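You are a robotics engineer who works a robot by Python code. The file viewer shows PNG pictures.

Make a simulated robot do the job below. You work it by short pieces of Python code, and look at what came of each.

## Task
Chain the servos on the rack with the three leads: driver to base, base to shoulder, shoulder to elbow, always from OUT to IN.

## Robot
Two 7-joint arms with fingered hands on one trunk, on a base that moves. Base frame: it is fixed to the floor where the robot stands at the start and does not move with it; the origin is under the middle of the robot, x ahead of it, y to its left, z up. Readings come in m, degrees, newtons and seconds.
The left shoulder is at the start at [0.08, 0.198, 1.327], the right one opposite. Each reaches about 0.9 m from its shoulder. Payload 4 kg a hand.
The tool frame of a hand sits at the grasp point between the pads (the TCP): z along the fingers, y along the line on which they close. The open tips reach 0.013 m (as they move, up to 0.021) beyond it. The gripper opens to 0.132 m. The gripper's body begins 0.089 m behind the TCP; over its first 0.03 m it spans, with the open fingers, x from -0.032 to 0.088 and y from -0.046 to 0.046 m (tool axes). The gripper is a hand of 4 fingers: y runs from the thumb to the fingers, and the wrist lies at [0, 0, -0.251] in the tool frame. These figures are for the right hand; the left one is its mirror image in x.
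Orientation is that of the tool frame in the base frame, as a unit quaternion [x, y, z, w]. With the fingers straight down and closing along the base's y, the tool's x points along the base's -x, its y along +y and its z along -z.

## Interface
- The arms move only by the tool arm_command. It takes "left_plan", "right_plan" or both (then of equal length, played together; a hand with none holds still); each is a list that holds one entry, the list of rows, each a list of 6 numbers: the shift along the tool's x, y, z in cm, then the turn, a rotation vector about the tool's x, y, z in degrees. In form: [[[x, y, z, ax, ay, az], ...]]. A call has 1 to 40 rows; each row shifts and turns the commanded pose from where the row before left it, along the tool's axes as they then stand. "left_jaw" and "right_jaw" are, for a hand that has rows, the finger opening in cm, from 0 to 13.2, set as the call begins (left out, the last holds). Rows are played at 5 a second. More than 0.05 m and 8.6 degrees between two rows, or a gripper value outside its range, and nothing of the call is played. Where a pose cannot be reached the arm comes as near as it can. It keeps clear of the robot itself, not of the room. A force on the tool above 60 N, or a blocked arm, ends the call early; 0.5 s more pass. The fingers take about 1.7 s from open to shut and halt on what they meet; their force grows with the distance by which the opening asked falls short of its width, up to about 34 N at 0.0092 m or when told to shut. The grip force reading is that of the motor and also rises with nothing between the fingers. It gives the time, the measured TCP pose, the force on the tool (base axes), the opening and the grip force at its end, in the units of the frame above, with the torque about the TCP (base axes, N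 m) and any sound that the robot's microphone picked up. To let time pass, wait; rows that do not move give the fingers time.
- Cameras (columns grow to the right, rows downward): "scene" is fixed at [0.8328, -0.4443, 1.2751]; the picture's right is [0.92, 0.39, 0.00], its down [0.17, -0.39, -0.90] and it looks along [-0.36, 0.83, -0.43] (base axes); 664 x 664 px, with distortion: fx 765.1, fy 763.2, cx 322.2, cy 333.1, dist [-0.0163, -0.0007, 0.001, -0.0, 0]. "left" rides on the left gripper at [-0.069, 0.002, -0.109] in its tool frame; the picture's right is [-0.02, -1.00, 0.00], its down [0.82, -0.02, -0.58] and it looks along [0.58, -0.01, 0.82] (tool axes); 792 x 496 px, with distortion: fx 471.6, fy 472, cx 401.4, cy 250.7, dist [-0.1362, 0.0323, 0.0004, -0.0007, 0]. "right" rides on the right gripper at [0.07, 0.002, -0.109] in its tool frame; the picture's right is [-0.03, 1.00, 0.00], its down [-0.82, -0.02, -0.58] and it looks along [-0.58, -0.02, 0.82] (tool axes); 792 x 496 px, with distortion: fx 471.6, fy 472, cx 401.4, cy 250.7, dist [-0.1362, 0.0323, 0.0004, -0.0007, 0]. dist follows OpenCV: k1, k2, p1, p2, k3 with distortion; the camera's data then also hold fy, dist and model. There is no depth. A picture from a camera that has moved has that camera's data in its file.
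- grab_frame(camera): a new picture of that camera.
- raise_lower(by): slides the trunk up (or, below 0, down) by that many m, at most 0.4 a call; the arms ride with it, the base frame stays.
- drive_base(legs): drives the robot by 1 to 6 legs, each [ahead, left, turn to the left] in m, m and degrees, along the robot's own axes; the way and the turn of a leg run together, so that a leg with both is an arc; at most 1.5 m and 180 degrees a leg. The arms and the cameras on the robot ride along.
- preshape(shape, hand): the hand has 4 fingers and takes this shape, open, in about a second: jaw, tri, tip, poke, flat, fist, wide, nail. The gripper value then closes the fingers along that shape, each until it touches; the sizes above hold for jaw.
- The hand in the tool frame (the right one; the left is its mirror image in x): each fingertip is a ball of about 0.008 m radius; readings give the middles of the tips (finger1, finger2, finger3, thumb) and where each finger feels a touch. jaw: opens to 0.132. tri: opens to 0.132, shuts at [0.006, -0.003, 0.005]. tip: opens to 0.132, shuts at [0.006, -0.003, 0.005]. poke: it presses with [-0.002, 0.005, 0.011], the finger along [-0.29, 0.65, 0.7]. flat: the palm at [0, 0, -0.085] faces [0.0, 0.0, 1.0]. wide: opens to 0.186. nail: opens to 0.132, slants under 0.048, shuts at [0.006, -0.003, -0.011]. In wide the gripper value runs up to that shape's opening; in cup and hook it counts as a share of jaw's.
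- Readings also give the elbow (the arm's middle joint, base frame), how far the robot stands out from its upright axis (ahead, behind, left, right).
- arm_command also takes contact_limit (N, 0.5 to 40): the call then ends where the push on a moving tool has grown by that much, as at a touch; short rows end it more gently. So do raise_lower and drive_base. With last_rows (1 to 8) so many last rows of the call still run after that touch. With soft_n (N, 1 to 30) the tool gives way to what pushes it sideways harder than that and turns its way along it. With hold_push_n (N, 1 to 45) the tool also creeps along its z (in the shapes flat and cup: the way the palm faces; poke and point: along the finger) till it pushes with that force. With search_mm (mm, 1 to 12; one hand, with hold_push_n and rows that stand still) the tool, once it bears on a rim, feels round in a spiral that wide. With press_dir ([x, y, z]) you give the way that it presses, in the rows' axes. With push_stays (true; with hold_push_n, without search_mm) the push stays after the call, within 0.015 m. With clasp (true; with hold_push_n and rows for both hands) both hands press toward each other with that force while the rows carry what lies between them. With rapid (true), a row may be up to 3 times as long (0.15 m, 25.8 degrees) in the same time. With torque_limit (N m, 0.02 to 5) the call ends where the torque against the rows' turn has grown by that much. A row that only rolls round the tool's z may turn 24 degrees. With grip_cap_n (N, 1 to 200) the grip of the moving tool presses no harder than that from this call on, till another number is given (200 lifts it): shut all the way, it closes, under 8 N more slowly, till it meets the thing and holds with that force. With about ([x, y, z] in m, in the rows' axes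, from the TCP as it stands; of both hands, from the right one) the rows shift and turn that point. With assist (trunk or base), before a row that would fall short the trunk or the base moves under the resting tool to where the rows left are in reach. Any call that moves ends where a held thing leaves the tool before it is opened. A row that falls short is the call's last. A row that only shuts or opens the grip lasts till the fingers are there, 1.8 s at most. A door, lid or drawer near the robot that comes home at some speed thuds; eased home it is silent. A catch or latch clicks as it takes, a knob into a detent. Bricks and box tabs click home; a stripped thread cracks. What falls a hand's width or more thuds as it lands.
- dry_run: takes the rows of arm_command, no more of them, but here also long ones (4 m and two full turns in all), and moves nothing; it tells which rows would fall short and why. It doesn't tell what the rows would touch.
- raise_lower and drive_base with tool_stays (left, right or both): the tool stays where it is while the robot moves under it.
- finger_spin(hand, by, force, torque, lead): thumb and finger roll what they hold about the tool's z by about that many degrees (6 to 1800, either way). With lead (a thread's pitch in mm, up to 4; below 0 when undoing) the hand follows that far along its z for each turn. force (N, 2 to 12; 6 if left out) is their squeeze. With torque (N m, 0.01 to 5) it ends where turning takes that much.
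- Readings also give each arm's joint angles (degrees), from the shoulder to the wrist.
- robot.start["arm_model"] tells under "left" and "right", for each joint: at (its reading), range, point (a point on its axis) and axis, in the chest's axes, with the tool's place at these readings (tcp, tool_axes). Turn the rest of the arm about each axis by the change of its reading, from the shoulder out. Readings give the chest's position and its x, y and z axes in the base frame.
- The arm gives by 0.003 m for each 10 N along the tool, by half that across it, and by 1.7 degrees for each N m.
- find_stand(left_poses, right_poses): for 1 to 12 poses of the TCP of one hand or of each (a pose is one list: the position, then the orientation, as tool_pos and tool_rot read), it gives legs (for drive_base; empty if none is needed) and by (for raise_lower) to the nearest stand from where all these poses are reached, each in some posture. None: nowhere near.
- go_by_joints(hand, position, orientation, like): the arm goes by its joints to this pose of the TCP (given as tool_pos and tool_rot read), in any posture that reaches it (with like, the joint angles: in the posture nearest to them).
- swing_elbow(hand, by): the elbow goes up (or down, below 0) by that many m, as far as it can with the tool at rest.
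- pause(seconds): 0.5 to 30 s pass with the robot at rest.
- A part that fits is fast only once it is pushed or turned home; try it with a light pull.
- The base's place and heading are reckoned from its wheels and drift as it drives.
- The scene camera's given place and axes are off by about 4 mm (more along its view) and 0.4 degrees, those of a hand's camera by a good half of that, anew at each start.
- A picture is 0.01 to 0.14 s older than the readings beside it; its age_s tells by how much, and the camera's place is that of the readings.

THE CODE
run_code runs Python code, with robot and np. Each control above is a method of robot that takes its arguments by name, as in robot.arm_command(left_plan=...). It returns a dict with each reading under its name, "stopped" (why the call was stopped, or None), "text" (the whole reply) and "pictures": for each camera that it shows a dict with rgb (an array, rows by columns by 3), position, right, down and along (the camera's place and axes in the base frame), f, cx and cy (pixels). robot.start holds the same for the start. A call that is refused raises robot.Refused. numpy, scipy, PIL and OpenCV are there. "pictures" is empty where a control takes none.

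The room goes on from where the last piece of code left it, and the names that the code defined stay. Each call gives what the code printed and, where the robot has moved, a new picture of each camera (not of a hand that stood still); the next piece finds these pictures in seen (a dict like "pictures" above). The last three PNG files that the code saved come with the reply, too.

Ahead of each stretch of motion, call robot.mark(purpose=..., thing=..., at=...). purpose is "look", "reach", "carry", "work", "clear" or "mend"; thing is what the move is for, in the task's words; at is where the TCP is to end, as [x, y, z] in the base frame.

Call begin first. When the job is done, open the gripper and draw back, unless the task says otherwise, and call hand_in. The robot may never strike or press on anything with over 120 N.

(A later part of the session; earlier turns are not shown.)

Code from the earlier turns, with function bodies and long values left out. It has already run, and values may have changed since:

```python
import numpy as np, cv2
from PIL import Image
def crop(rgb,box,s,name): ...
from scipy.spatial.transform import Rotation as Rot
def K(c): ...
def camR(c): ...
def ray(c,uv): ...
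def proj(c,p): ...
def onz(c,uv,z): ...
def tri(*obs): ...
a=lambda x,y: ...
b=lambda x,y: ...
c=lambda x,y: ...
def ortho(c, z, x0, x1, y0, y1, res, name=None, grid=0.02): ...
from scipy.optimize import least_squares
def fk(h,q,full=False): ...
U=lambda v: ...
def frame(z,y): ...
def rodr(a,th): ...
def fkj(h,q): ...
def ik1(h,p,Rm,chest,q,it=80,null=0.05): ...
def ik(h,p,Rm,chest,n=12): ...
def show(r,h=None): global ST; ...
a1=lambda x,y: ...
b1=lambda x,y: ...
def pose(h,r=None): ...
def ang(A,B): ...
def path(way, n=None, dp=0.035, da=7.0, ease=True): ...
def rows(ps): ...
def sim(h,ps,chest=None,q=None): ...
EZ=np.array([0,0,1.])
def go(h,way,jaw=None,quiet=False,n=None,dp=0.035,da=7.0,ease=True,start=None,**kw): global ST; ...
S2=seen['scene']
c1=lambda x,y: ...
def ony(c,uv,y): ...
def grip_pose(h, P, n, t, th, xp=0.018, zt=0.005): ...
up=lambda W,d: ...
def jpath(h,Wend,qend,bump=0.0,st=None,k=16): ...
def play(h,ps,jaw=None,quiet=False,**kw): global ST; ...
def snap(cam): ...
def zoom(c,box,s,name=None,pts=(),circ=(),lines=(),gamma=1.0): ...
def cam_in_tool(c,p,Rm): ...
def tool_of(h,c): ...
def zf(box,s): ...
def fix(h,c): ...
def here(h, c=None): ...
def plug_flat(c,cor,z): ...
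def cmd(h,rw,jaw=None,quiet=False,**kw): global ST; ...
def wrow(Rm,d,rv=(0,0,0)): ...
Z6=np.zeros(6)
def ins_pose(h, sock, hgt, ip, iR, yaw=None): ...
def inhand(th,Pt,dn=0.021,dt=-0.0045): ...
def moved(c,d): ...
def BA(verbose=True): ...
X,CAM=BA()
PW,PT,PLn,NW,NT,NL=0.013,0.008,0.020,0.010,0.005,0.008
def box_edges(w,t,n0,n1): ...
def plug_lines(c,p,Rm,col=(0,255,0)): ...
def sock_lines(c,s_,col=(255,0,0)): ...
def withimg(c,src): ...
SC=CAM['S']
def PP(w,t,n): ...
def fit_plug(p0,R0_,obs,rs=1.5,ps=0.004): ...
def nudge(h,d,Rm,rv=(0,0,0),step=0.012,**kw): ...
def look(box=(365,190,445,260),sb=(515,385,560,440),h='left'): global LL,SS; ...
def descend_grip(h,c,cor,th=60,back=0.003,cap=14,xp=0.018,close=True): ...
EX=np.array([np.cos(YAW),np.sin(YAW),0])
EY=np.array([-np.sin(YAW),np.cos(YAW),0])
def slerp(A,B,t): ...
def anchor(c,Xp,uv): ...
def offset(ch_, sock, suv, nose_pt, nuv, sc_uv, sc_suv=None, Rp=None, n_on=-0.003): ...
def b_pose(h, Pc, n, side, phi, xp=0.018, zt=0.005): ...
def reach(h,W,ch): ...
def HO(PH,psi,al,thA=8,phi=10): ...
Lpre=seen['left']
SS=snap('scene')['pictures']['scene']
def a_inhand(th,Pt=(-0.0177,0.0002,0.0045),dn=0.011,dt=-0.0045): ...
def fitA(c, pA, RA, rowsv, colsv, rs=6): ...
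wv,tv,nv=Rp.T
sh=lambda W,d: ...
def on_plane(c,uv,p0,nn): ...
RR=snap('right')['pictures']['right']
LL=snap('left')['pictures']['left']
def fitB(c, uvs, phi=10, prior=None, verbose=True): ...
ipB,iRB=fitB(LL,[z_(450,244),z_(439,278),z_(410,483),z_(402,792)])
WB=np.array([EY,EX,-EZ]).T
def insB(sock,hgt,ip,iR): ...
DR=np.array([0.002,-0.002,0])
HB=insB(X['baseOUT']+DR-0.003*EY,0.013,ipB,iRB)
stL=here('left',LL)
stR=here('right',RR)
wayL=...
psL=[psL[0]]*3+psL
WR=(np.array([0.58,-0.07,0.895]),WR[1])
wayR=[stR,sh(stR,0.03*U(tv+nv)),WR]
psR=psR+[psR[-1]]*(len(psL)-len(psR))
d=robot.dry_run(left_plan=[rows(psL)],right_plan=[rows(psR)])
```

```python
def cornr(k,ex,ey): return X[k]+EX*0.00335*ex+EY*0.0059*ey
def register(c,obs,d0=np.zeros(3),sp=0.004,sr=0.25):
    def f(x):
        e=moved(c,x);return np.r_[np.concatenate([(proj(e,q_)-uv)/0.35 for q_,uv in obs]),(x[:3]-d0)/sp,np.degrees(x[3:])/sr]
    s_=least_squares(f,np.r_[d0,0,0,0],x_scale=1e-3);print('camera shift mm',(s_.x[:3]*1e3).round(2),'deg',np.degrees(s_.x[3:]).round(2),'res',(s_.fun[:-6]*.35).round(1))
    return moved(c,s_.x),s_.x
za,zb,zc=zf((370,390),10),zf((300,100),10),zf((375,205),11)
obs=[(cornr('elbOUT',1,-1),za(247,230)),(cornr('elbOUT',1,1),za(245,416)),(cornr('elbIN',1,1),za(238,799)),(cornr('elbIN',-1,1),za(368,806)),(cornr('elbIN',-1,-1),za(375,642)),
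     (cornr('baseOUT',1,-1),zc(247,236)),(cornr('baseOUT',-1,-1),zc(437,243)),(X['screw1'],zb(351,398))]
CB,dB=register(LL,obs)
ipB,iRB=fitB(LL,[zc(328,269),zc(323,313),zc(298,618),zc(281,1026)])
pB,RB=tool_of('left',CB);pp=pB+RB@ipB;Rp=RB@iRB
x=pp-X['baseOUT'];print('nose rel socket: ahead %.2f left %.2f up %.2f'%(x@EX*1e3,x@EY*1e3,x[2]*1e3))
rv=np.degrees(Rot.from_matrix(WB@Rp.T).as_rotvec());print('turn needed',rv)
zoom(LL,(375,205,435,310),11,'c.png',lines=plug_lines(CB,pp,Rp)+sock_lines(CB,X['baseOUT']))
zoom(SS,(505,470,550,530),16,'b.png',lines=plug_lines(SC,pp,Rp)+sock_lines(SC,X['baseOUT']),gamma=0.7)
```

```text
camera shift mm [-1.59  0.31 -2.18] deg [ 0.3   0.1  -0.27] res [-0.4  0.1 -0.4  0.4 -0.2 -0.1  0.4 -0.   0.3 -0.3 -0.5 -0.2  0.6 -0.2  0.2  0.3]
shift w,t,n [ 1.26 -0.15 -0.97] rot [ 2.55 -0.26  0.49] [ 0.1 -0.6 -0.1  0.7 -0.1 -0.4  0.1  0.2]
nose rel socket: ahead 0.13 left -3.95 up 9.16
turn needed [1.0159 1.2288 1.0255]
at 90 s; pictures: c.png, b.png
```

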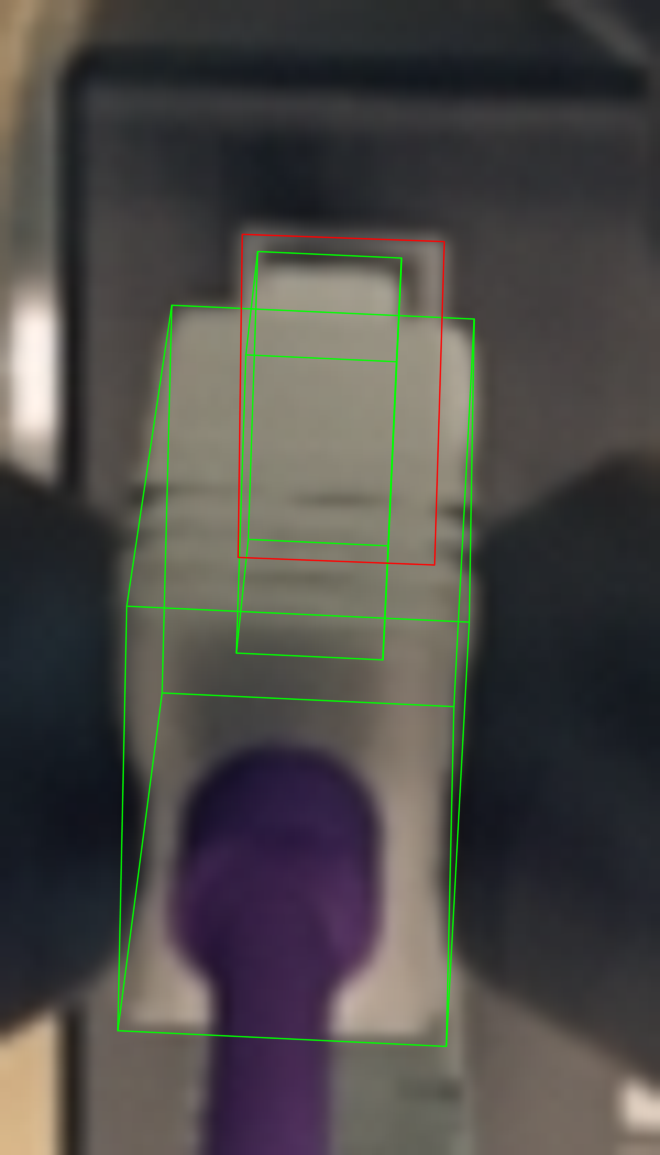

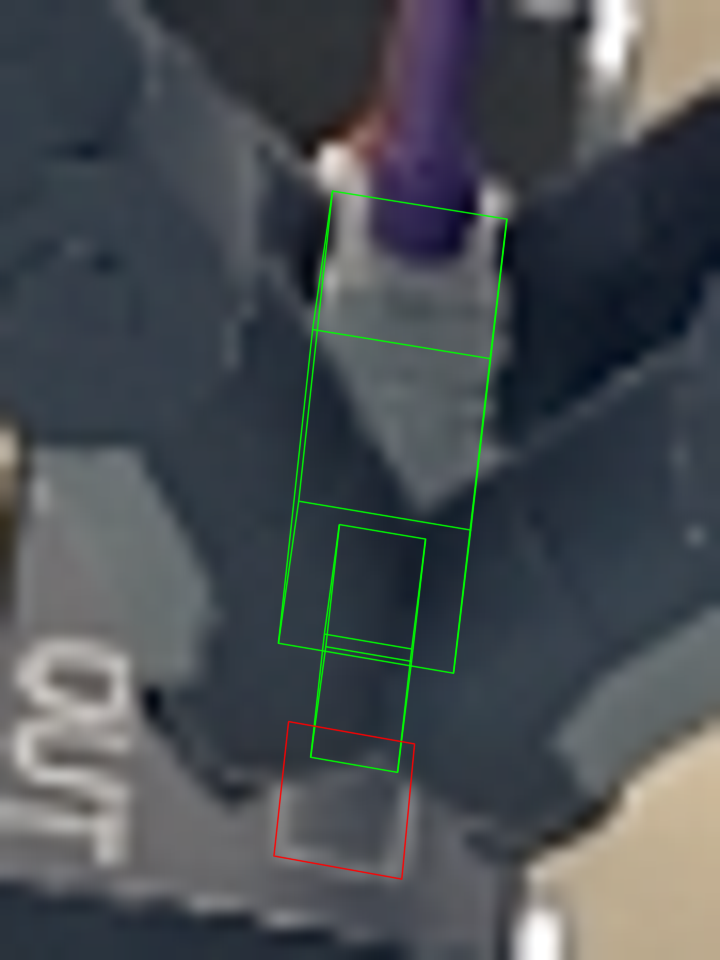

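```python
Rs=np.array([-EY,-EX,-EZ]).T
A=zoom(S2 if False else Lpre and withimg(SC,{'rgb':SS['rgb']}),(515,465,545,505),20,gamma=0.7)
Sx=withimg(SC,{'rgb':seen['scene']['rgb']})
# earlier scene picture with both orange plugs free
Sfree=withimg(SC,{'rgb':np.array(Image.open('/dev/null')) if False else SS['rgb']})
B=zoom(SS,(520,385,555,430),18,gamma=0.7,lines=plug_lines(SC,X['drvOUT']-0.008*EZ,Rs))
C=zoom(SS,(515,470,545,510),20,gamma=0.7,lines=plug_lines(SC,X['baseIN']-0.008*EZ,Rs,(255,0,0))+plug_lines(SC,pp,Rp))
D=zoom(SS,(515,470,545,510),20,gamma=0.7)
Image.fromarray(B).save('a.png');Image.fromarray(np.hstack([C,D])).save('b.png')
```

```text
at 90 s; pictures: a.png, b.png
```

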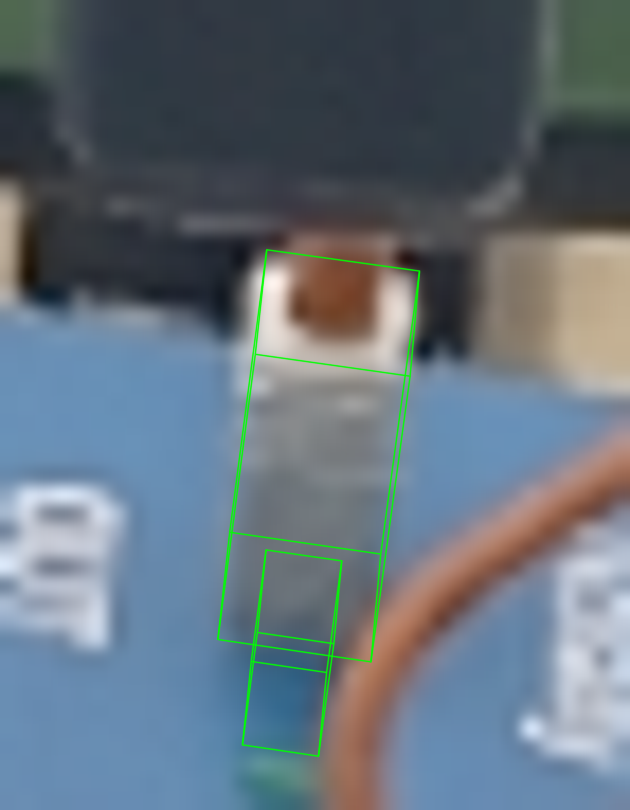

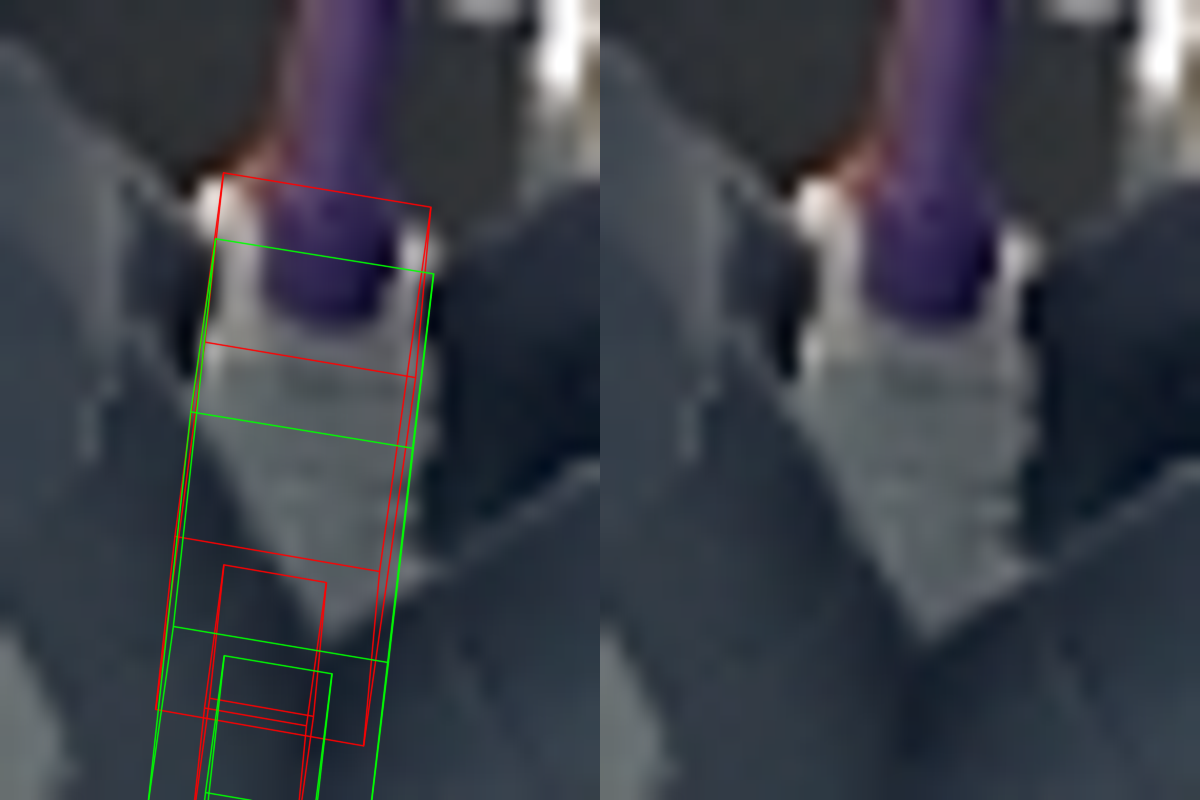

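```python
def jointB(c,sock,s_uv,n_uv,rear_uv,Rp,z_prior=None):
    # hand camera anchored on the socket's near edge; nose near edge in the hand camera; near edge of the rear face in the scene camera
    ca=anchor(c,X[sock]-EY*0.0059,s_uv)
    def f(x):
        p=X[sock]+x;res=list((proj(ca,p+Rp@PP(-NW/2+.0002,0,-.0002))-n_uv)/0.4)
        if rear_uv is not None: res+=[(proj(SC,p+Rp@PP(-PW/2,0,-NL-PLn))[1]-rear_uv[1])/0.5]
        if z_prior is not None: res+=[(x[2]-z_prior[0])/z_prior[1]]
        return np.array(res)
    s_=least_squares(f,[0,0,0.005],x_scale=1e-3);x=s_.x
    print('nose rel socket: ahead %.2f left %.2f up %.2f mm'%(x@EX*1e3,x@EY*1e3,x[2]*1e3),s_.fun.round(1));return x
zs=zf((515,470),20)
p0_,R0_=tool_of('left',LL);zp=(p0_+R0_@ipB)[2]-X['baseOUT'][2];print('height by readings',zp)
x=jointB(LL,'baseOUT',zc(342,239.5),zc(328,269),zs(320,372),Rp)
x=jointB(LL,'baseOUT',zc(342,239.5),zc(328,269),zs(320,372),Rp,(zp,0.0012))
```

```text
height by readings 0.011005567008469552
nose rel socket: ahead -0.02 left -5.26 up 13.00 mm [ 0. -0. -0.]
nose rel socket: ahead -0.01 left -5.03 up 12.48 mm [0.  0.1 0.7 1.2]
at 90 s; pictures: none, as the robot has not moved
```

```python
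Rt=R0_
d=-x*[1,1,0]-0.0095*EZ;rv=np.array([0.5,1.2,0.5])
r=cmd('left',[wrow(Rt,d*[.6,.6,.4],rv/2),wrow(Rt,d*[.4,.4,.6],rv/2),Z6],about=ipB,contact_limit=3,quiet=True);print(r['stopped'],r['left_tool_pos'])
look(box=(375,205,435,310),sb=(515,470,545,530))
zoom(LL,(375,205,435,310),11,'c.png');zoom(SS,(515,475,545,515),20,'b.png',gamma=0.7)
```

```text
None [0.7938, 0.1023, 0.8806]
tool from camera [0.7928 0.1017 0.8801]
at 90 s; pictures: scene, left, a.png, c.png, b.png
```

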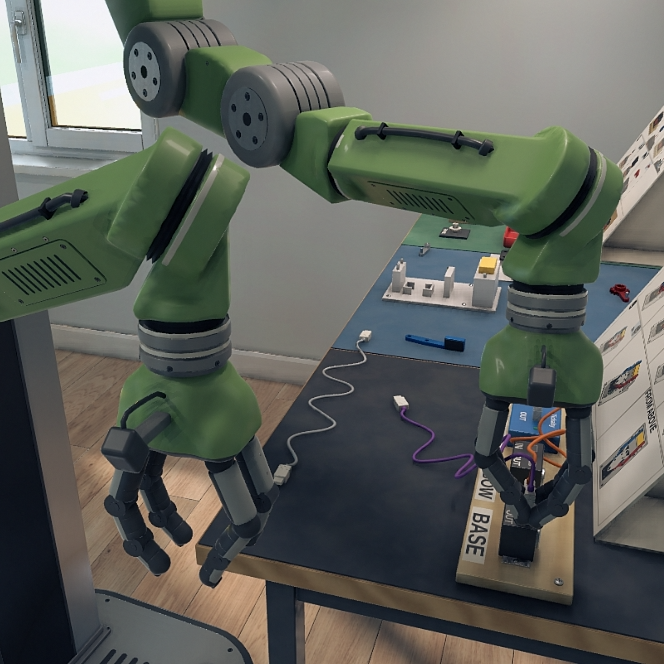

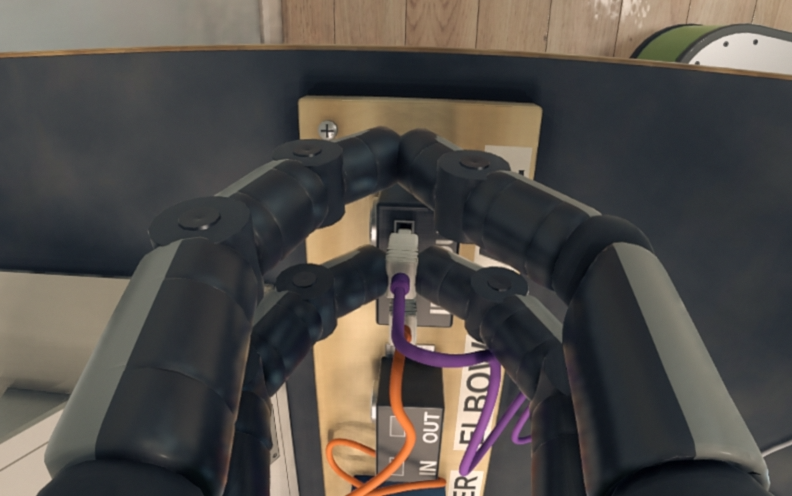

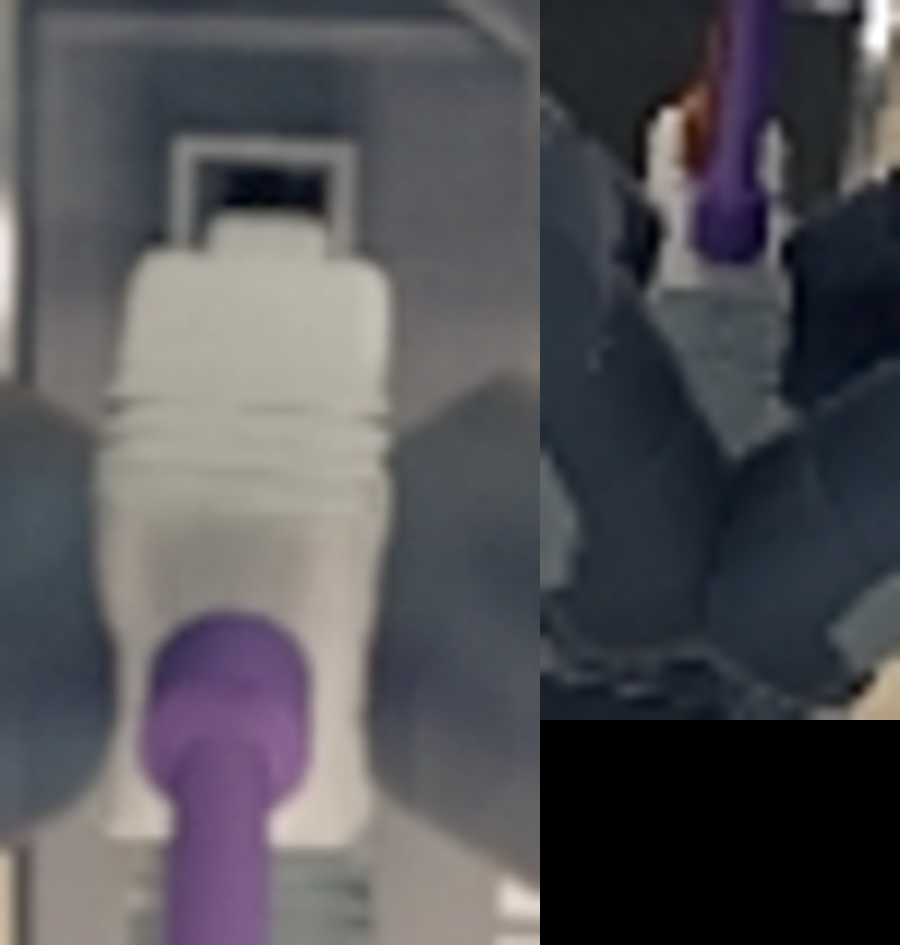

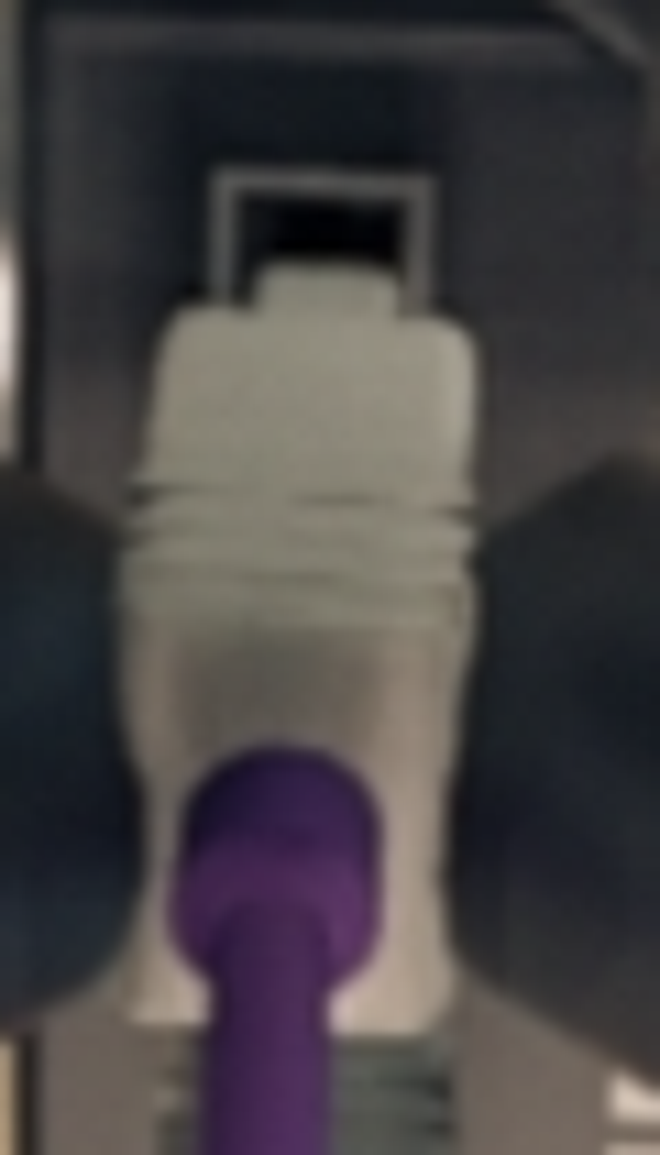

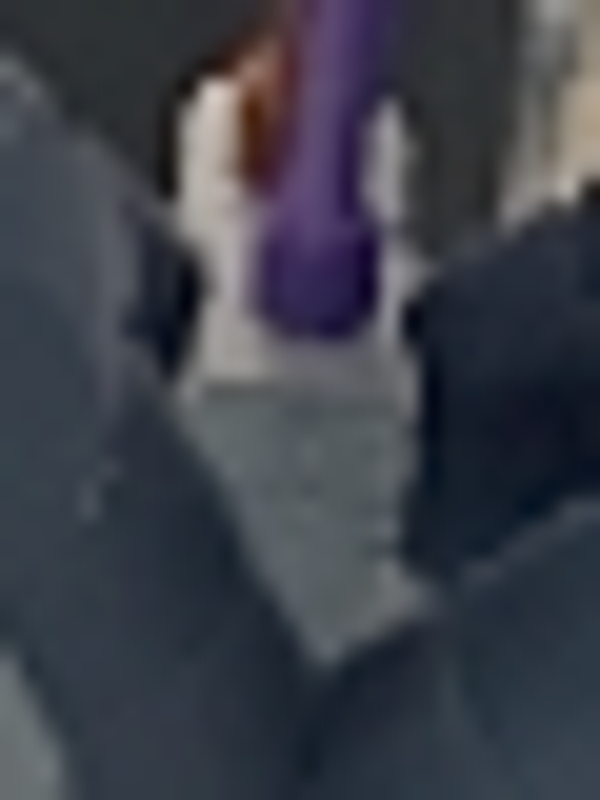

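```python
pt,Rt=here('left',LL);Rp=Rt@iRB
zs=zf((515,475),20)
x=jointB(LL,'baseOUT',zc(323,183),zc(328,267),zs(305,392),Rp,(0.003,0.001))
robot.mark(purpose='work',thing='plug into base OUT',at=list(map(float,pt-[0,0,0.011])))
if np.linalg.norm(x[:2])<0.0015:
    r=cmd('left',[wrow(Rt,-x*[1,1,0]-0.001*EZ)]+[wrow(Rt,-0.0015*EZ)]*8,contact_limit=6)
    look(box=(375,205,435,310),sb=(515,470,545,530))
```

```text
nose rel socket: ahead -0.27 left 0.36 up 3.10 mm [0.  0.  0.1 0.1]
time: 92.6
left_tool_pos: [0.7933, 0.1013, 0.8745]
left_tool_rot: [0.666, 0.74, -0.044, 0.081]
left_wrist_force: [0.4, 1.3, 1.8]
left_wrist_torque: [0.04, 0.01, 0.01]
left_width: 0.0003
left_grip_force: 13.8
left_shape: tip
left_fingertips: [[-0.0175, 0.0049, 0.0059], [0.0185, 0.0087, 0.0052], [0.0177, -0.0095, 0.0049], [-0.0179, -0.0042, 0.0063]]
left_touch: [-, [0.0171, 0.0038, 0.0041], [0.0174, -0.0051, 0.0049], -]
left_joint angles: [-23.3, 33.4, 33.6, 24.9, 39.4, -101.9, 60.5]
left_elbow: [0.493, 0.2643, 1.1474]
left joints allow a turn about the tool's z of: [230.0, -110.0]
chest position: [0.1769, 0.1681, 1.3233]
stopped in row 9 (left hand): the force on the tool changed by as much as was asked; the commanded pose now lies on the row's line, as far along as the tool got
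tool from camera [0.7928 0.1006 0.8753]
at 93 s; pictures: scene, left, a.png
```

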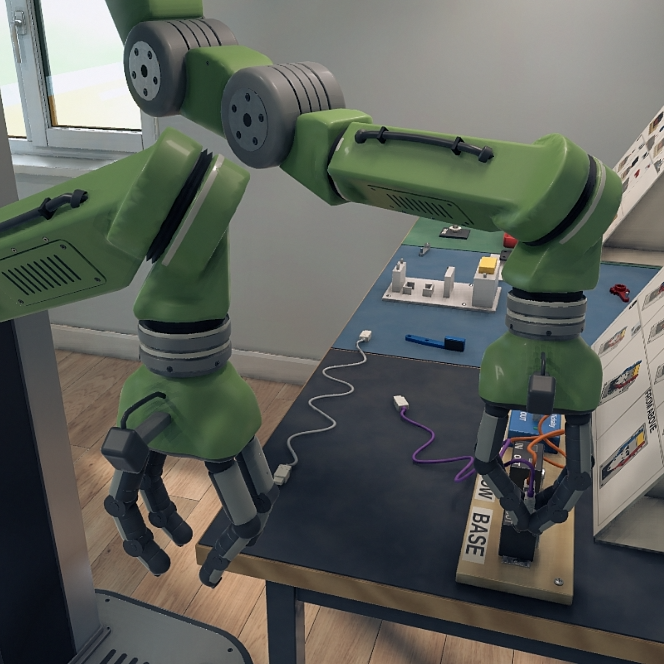

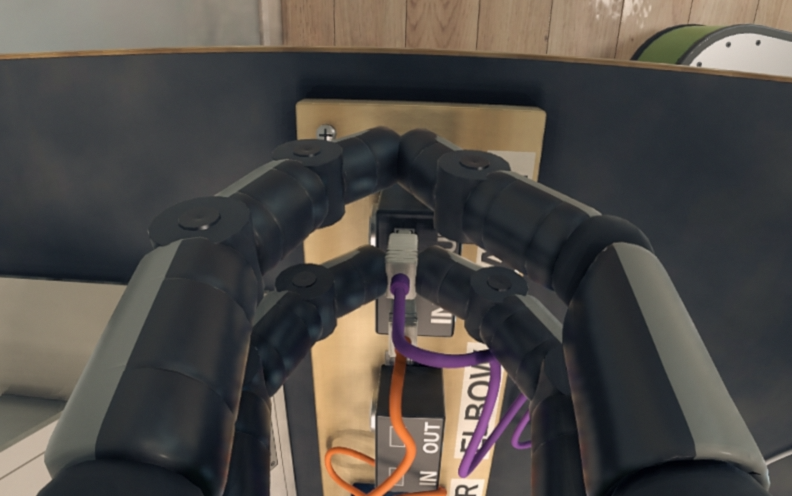

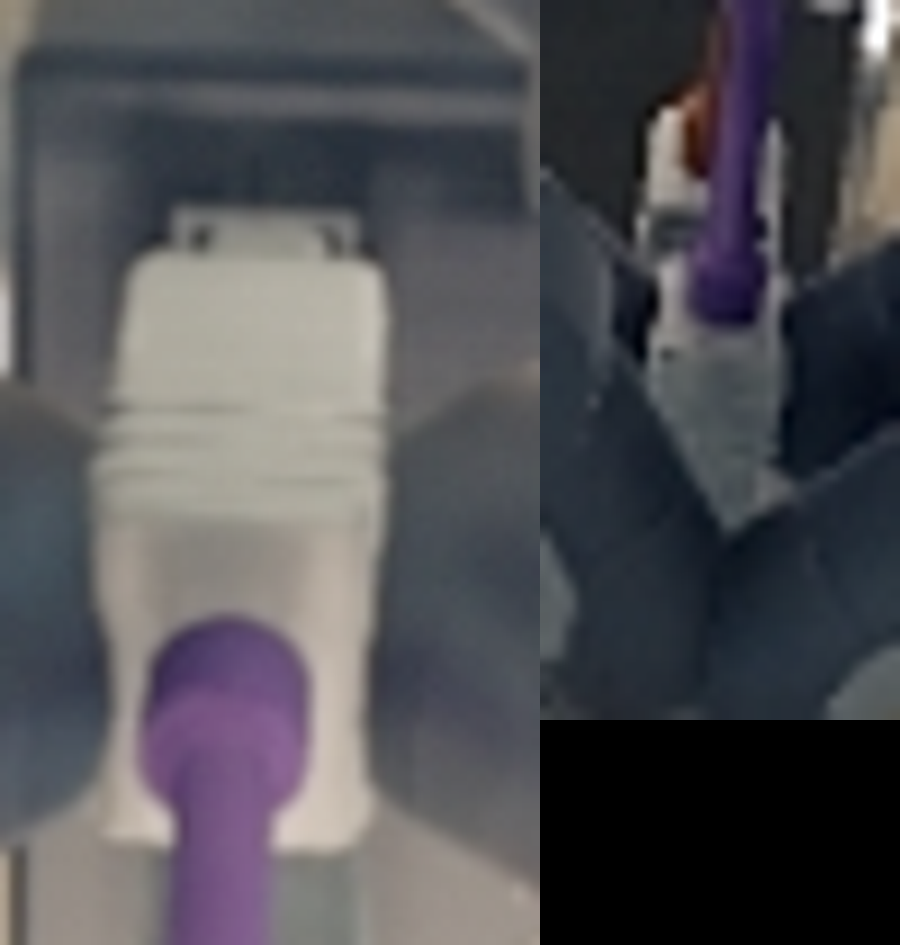

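```python
def press_home(Rt,pre=None,F=18,k=10):
    rw=([wrow(Rt,np.array(pre)/2)]*2 if pre is not None else [])+[Z6]*k
    r=cmd('left',rw,hold_push_n=F,press_dir=Rt.T@-EZ,grip_cap_n=25,jaw=0);return 'snap' in r['text']
ok=press_home(Rt,pre=0.0006*EY)
if ok:
    r=cmd('left',[Z6]*7,hold_push_n=3,press_dir=Rt.T@EZ)
look(box=(375,205,435,310),sb=(515,470,545,530))
```

```text
time: 95.2
left_tool_pos: [0.7931, 0.1012, 0.8664]
left_tool_rot: [0.666, 0.74, -0.04, 0.082]
left_wrist_force: [-3.9, -1.1, 18.1]
left_mean force: [-2.74, -0.41, 14.69]
left_wrist_torque: [0.34, 0.11, 0.06]
left_width: 0.0003
left_grip_force: 24.7
left_shape: tip
left_fingertips: [[-0.0175, 0.0049, 0.0059], [0.0176, 0.0094, 0.0046], [0.0181, -0.0087, 0.004], [-0.0181, -0.0029, 0.0054]]
left_touch: [-, [0.0182, 0.004, 0.0044], [0.018, -0.0057, 0.0048], -]
left_joint angles: [-23.3, 34.8, 31.1, 24.3, 38.0, -99.5, 59.2]
left_elbow: [0.496, 0.2617, 1.1503]
left joints allow a turn about the tool's z of: [230.0, -120.0]
chest position: [0.174, 0.169, 1.3236]
heard: snap
time: 96.8
left_tool_pos: [0.793, 0.1023, 0.8718]
left_tool_rot: [0.666, 0.74, -0.045, 0.083]
left_wrist_force: [0.2, -0.3, -3.4]
left_mean force: [0.05, -0.66, -0.37]
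left_wrist_torque: [-0.06, 0.0, -0.01]
left_width: 0.0003
left_grip_force: 25.1
left_shape: tip
left_fingertips: [[-0.0175, 0.0049, 0.0059], [0.0178, 0.0089, 0.0043], [0.0185, -0.0087, 0.0052], [-0.0181, -0.0029, 0.0054]]
left_touch: [-, [0.0176, 0.0036, 0.0057], [0.0178, -0.0049, 0.0056], -]
left_joint angles: [-23.2, 32.7, 33.9, 24.9, 39.3, -101.3, 60.0]
left_elbow: [0.4929, 0.2671, 1.1487]
left joints allow a turn about the tool's z of: [230.0, -110.0]
chest position: [0.1785, 0.1698, 1.3235]
tool from camera [0.7933 0.1016 0.8699]
at 97 s; pictures: scene, left, a.png
```

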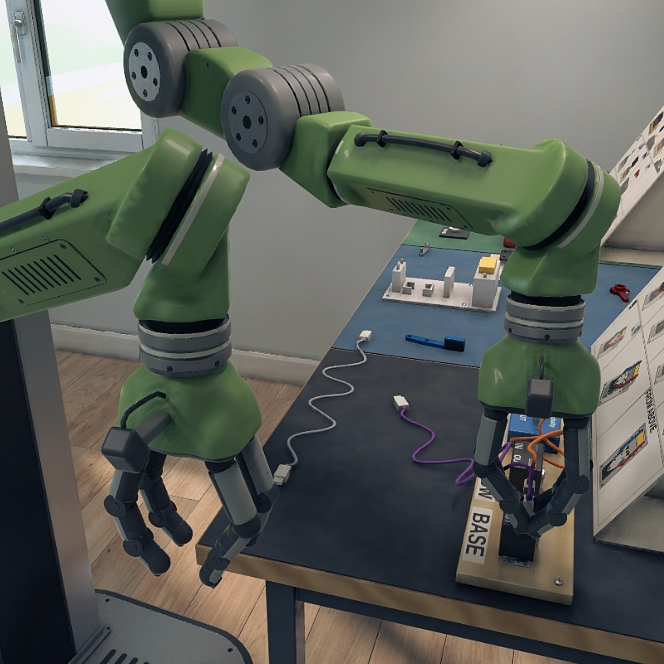

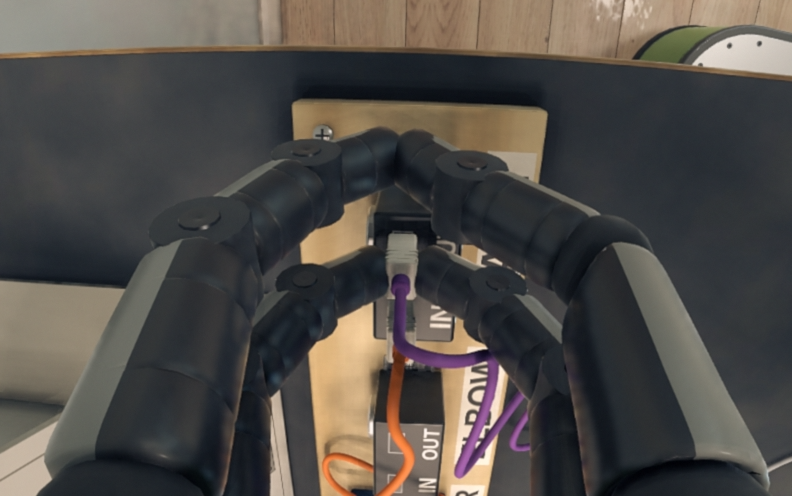

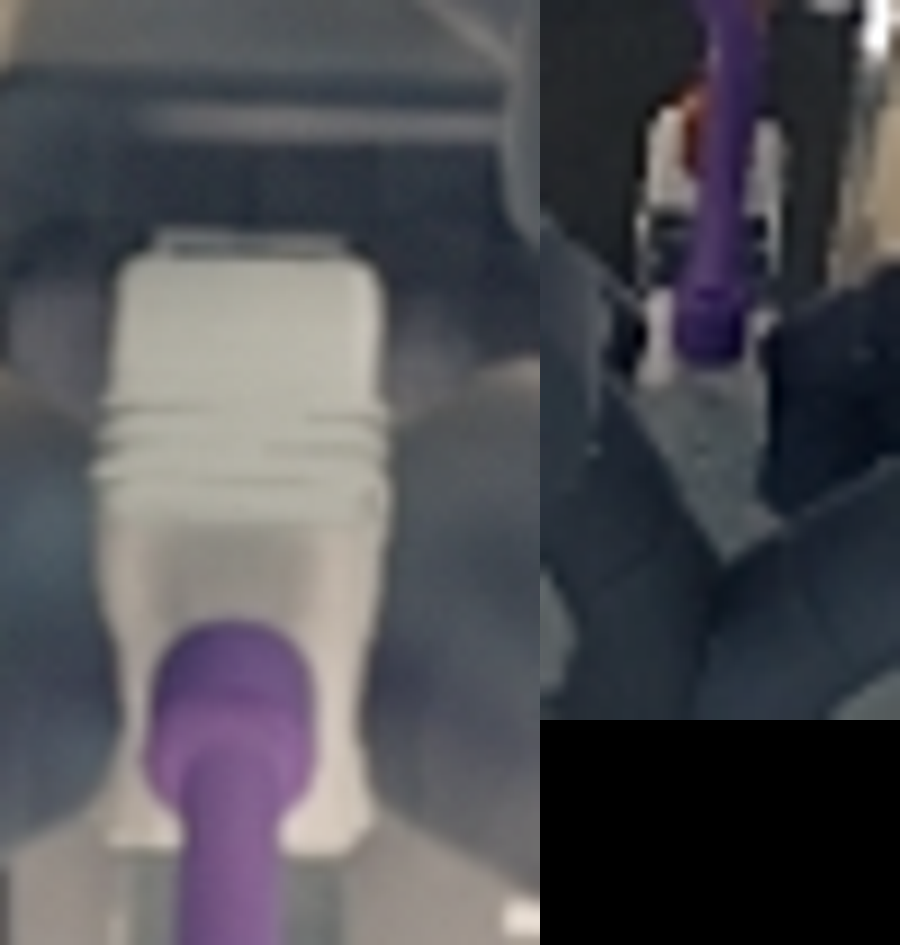

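```python
box=(512,475,547,520)
C=zoom(SS,box,20,gamma=0.7,lines=plug_lines(SC,X['baseIN']-0.008*EZ,Rs,(255,0,0))+plug_lines(SC,X['baseOUT']-0.008*EZ,Rs))
D=zoom(SS,box,20,gamma=0.7)
Image.fromarray(np.hstack([C,D])).save('b.png')
zoom(LL,(380,205,430,270),16,'c.png',gamma=0.7)
```

```text
at 97 s; pictures: b.png, c.png
```

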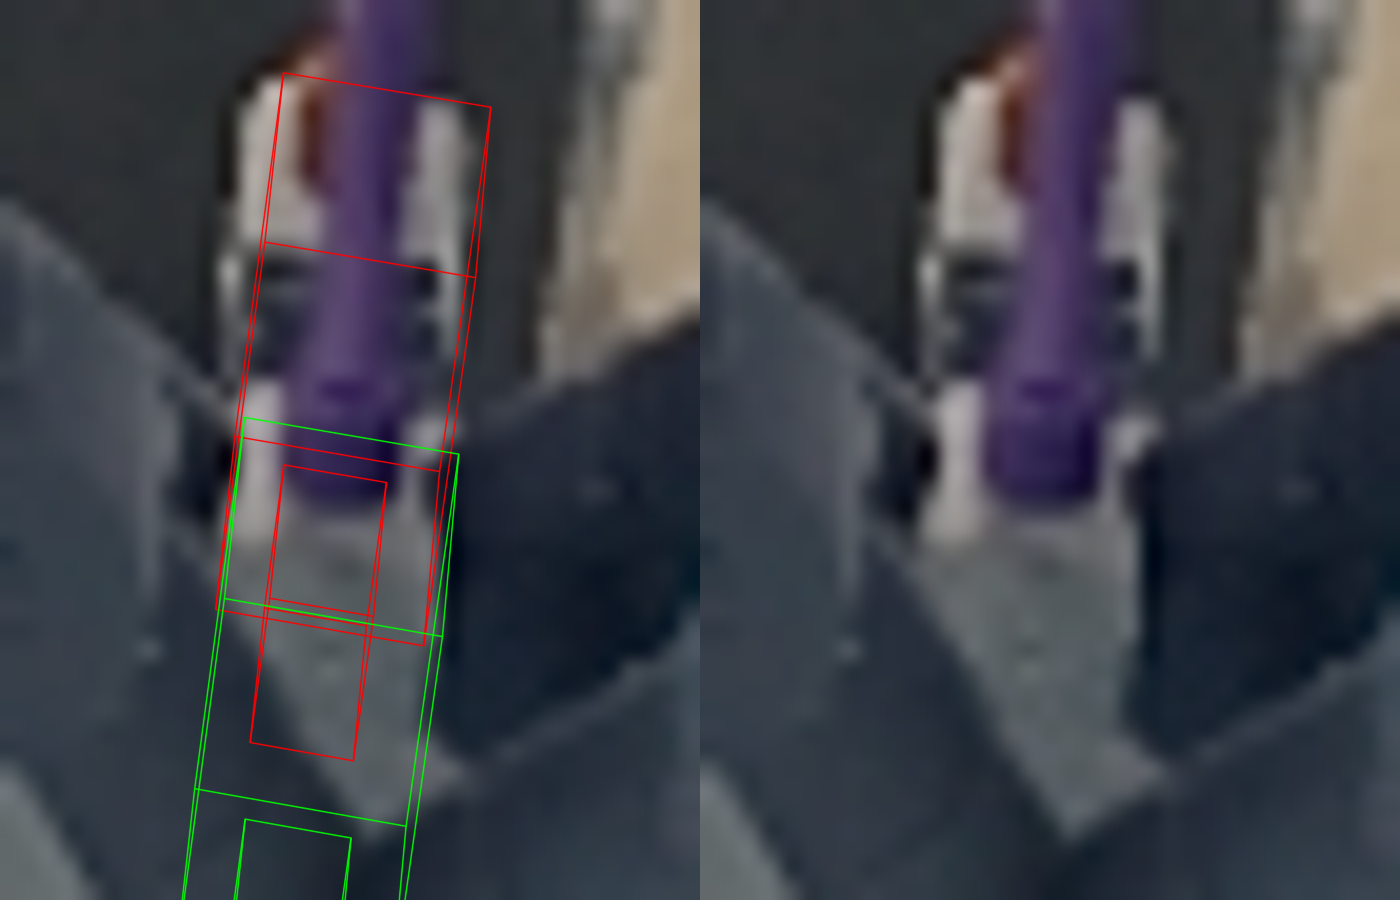

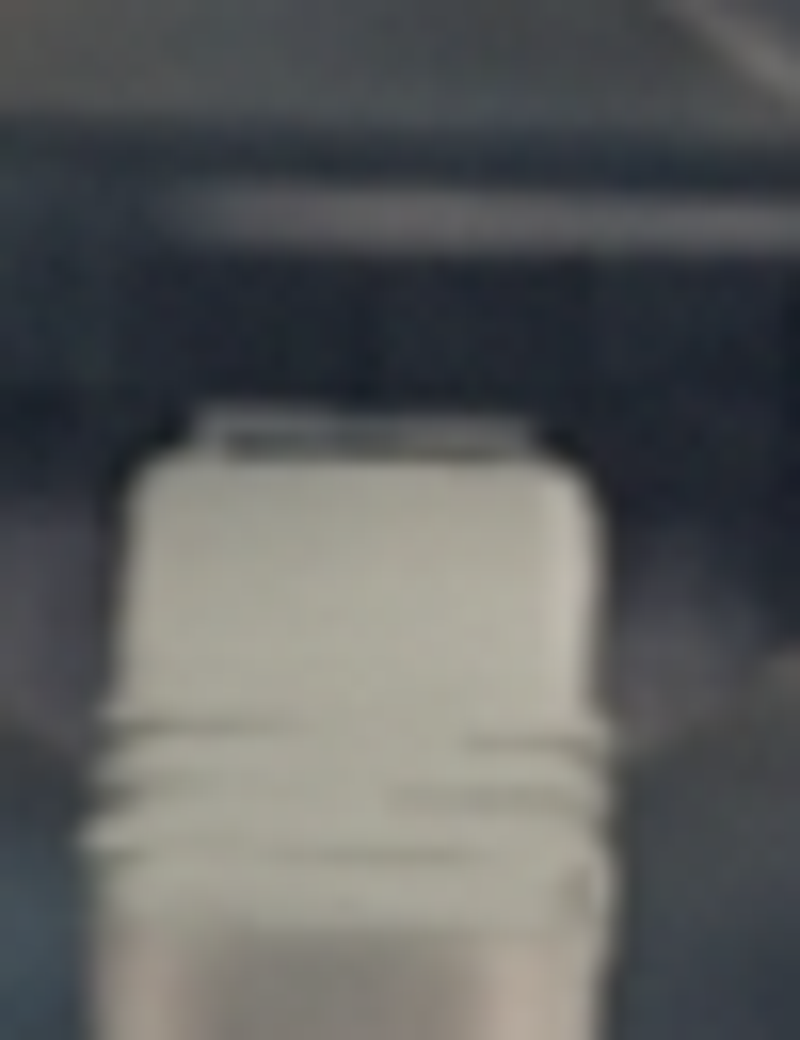

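```python
r=cmd('left',[Z6]*7,hold_push_n=3,press_dir=Rt.T@EZ)
look(box=(375,205,435,310),sb=(515,470,545,530))
C=zoom(SS,box,20,gamma=0.7,lines=plug_lines(SC,X['baseIN']-0.008*EZ,Rs,(255,0,0))+plug_lines(SC,X['baseOUT']-0.008*EZ,Rs))
Image.fromarray(np.hstack([C,zoom(SS,box,20,gamma=0.7)])).save('b.png')
```

```text
time: 98.5
left_tool_pos: [0.7929, 0.1022, 0.8717]
left_tool_rot: [0.666, 0.741, -0.044, 0.082]
left_wrist_force: [0.7, -0.2, -2.4]
left_mean force: [0.57, -0.35, -2.57]
left_wrist_torque: [-0.07, -0.03, 0.0]
left_width: 0.0003
left_grip_force: 25.5
left_shape: tip
left_fingertips: [[-0.0175, 0.0049, 0.0059], [0.0178, 0.0089, 0.0043], [0.0185, -0.0087, 0.0052], [-0.0181, -0.0029, 0.0054]]
left_touch: [-, [0.0192, 0.0039, 0.0047], [0.0173, -0.0052, 0.0052], -]
left_joint angles: [-23.2, 32.9, 33.8, 24.8, 39.3, -101.3, 60.0]
left_elbow: [0.4912, 0.2654, 1.147]
left joints allow a turn about the tool's z of: [230.0, -110.0]
chest position: [0.1783, 0.1699, 1.3234]
tool from camera [0.7933 0.1015 0.8699]
at 98 s; pictures: scene, a.png, b.png
```

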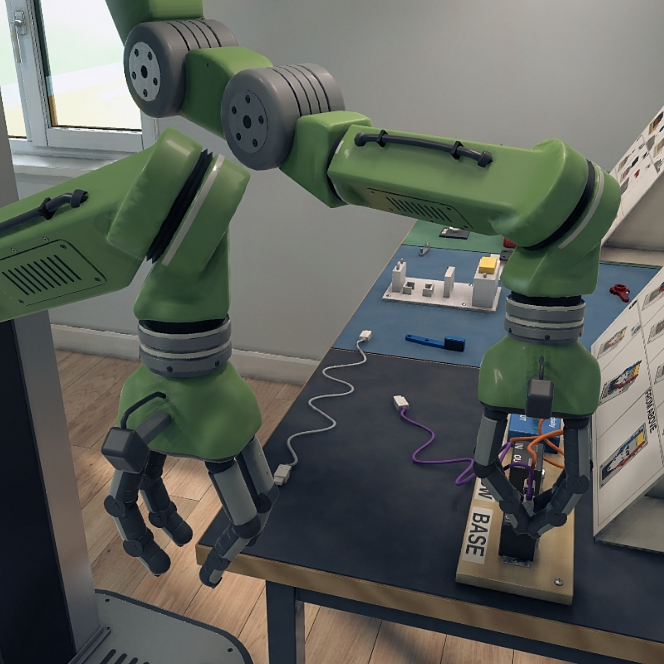

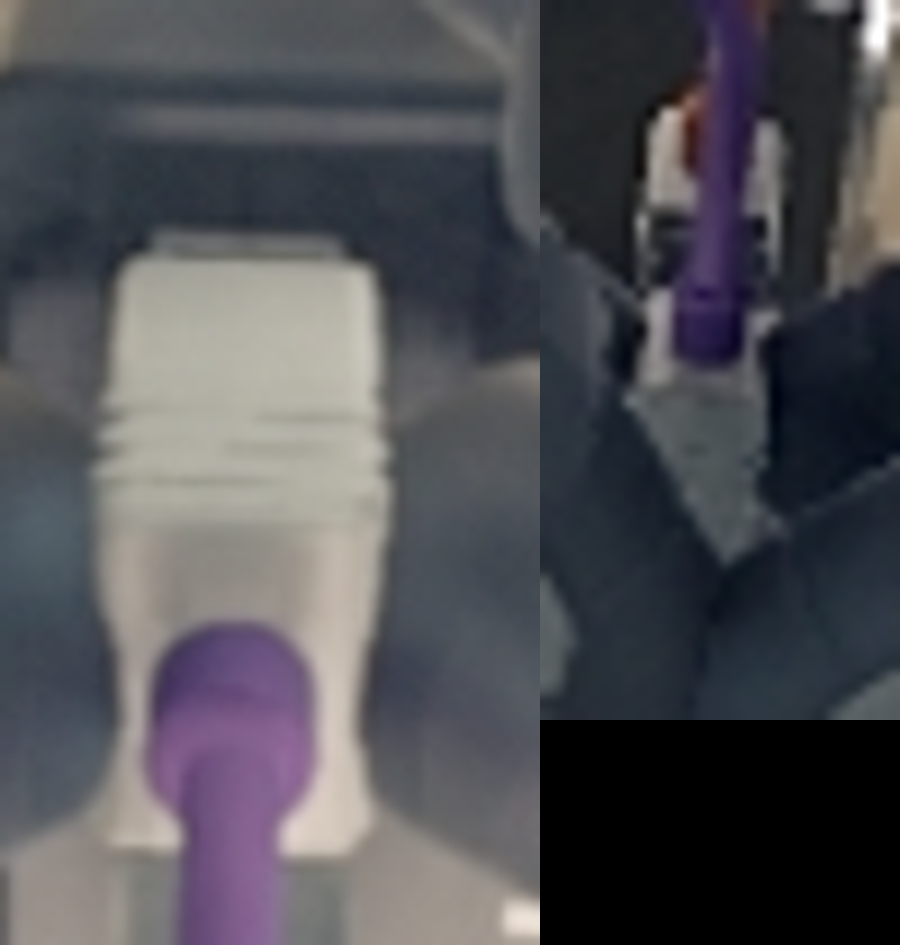

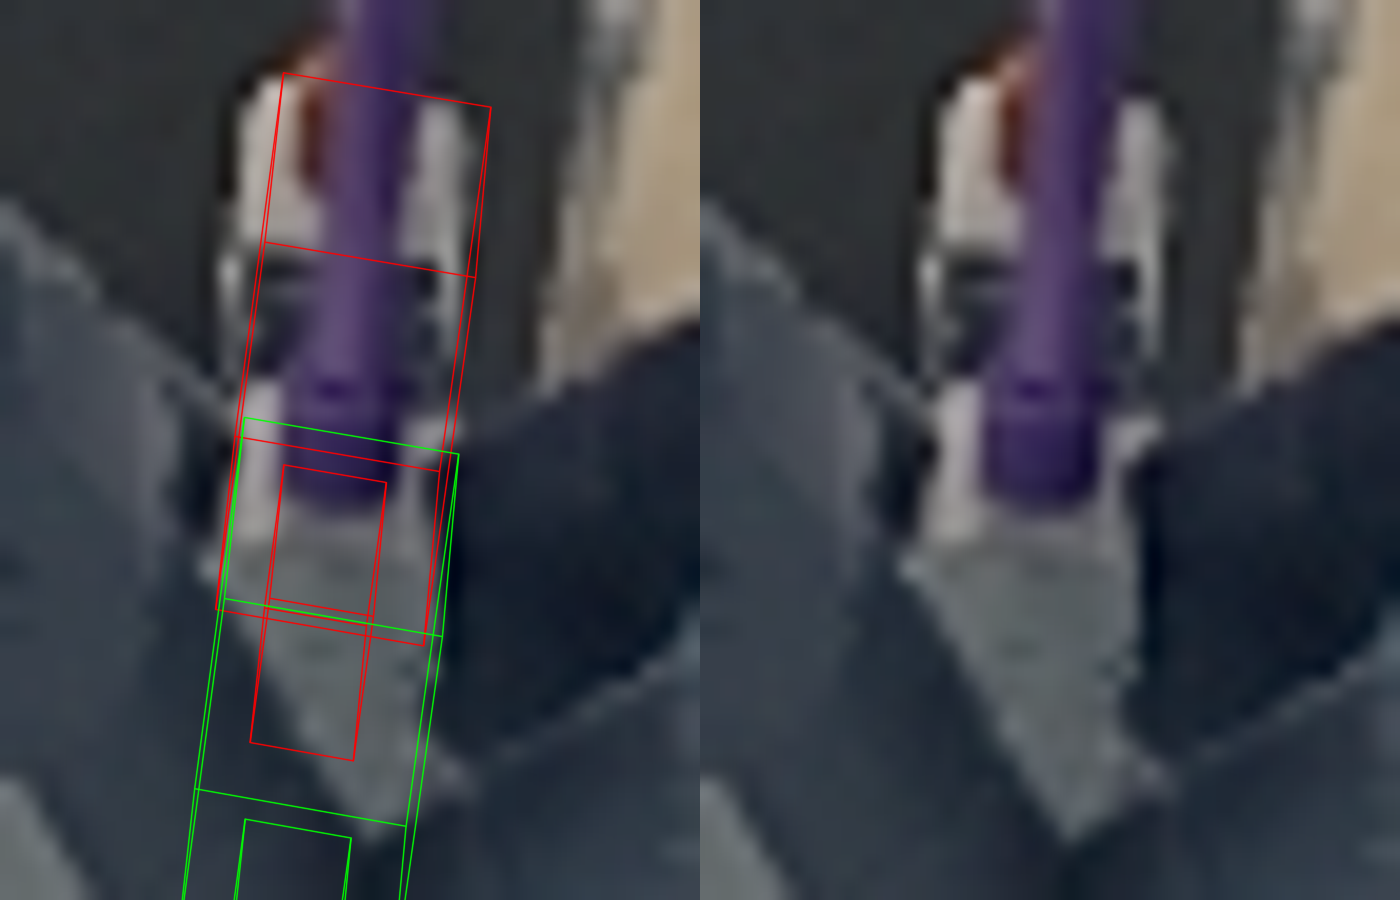

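```python
ok=press_home(Rt,k=12);print('snap',ok)
look(box=(375,205,435,310),sb=(515,470,545,530))
C=zoom(SS,box,20,gamma=0.7,lines=plug_lines(SC,X['baseIN']-0.008*EZ,Rs,(255,0,0))+plug_lines(SC,X['baseOUT']-0.008*EZ,Rs))
Image.fromarray(np.hstack([C,zoom(SS,box,20,gamma=0.7)])).save('b.png')
```

```text
time: 101.0
left_tool_pos: [0.793, 0.1019, 0.8673]
left_tool_rot: [0.666, 0.74, -0.04, 0.083]
left_wrist_force: [-4.7, 0.1, 17.2]
left_mean force: [-3.33, -0.1, 14.39]
left_wrist_torque: [0.31, 0.08, 0.08]
left_width: 0.0003
left_grip_force: 25.1
left_shape: tip
left_fingertips: [[-0.0175, 0.0049, 0.0059], [0.0177, 0.0092, 0.0042], [0.0184, -0.0093, 0.0042], [-0.0181, -0.0029, 0.0054]]
left_touch: [-, [0.0181, 0.0038, 0.0042], [0.0174, -0.0054, 0.0051], -]
left_joint angles: [-23.3, 34.7, 31.3, 23.9, 38.0, -99.3, 59.0]
left_elbow: [0.496, 0.2676, 1.1498]
left joints allow a turn about the tool's z of: [230.0, -120.0]
chest position: [0.1731, 0.1691, 1.3228]
snap False
tool from camera [0.7945 0.1008 0.8667]
at 101 s; pictures: scene, left, a.png, b.png
```

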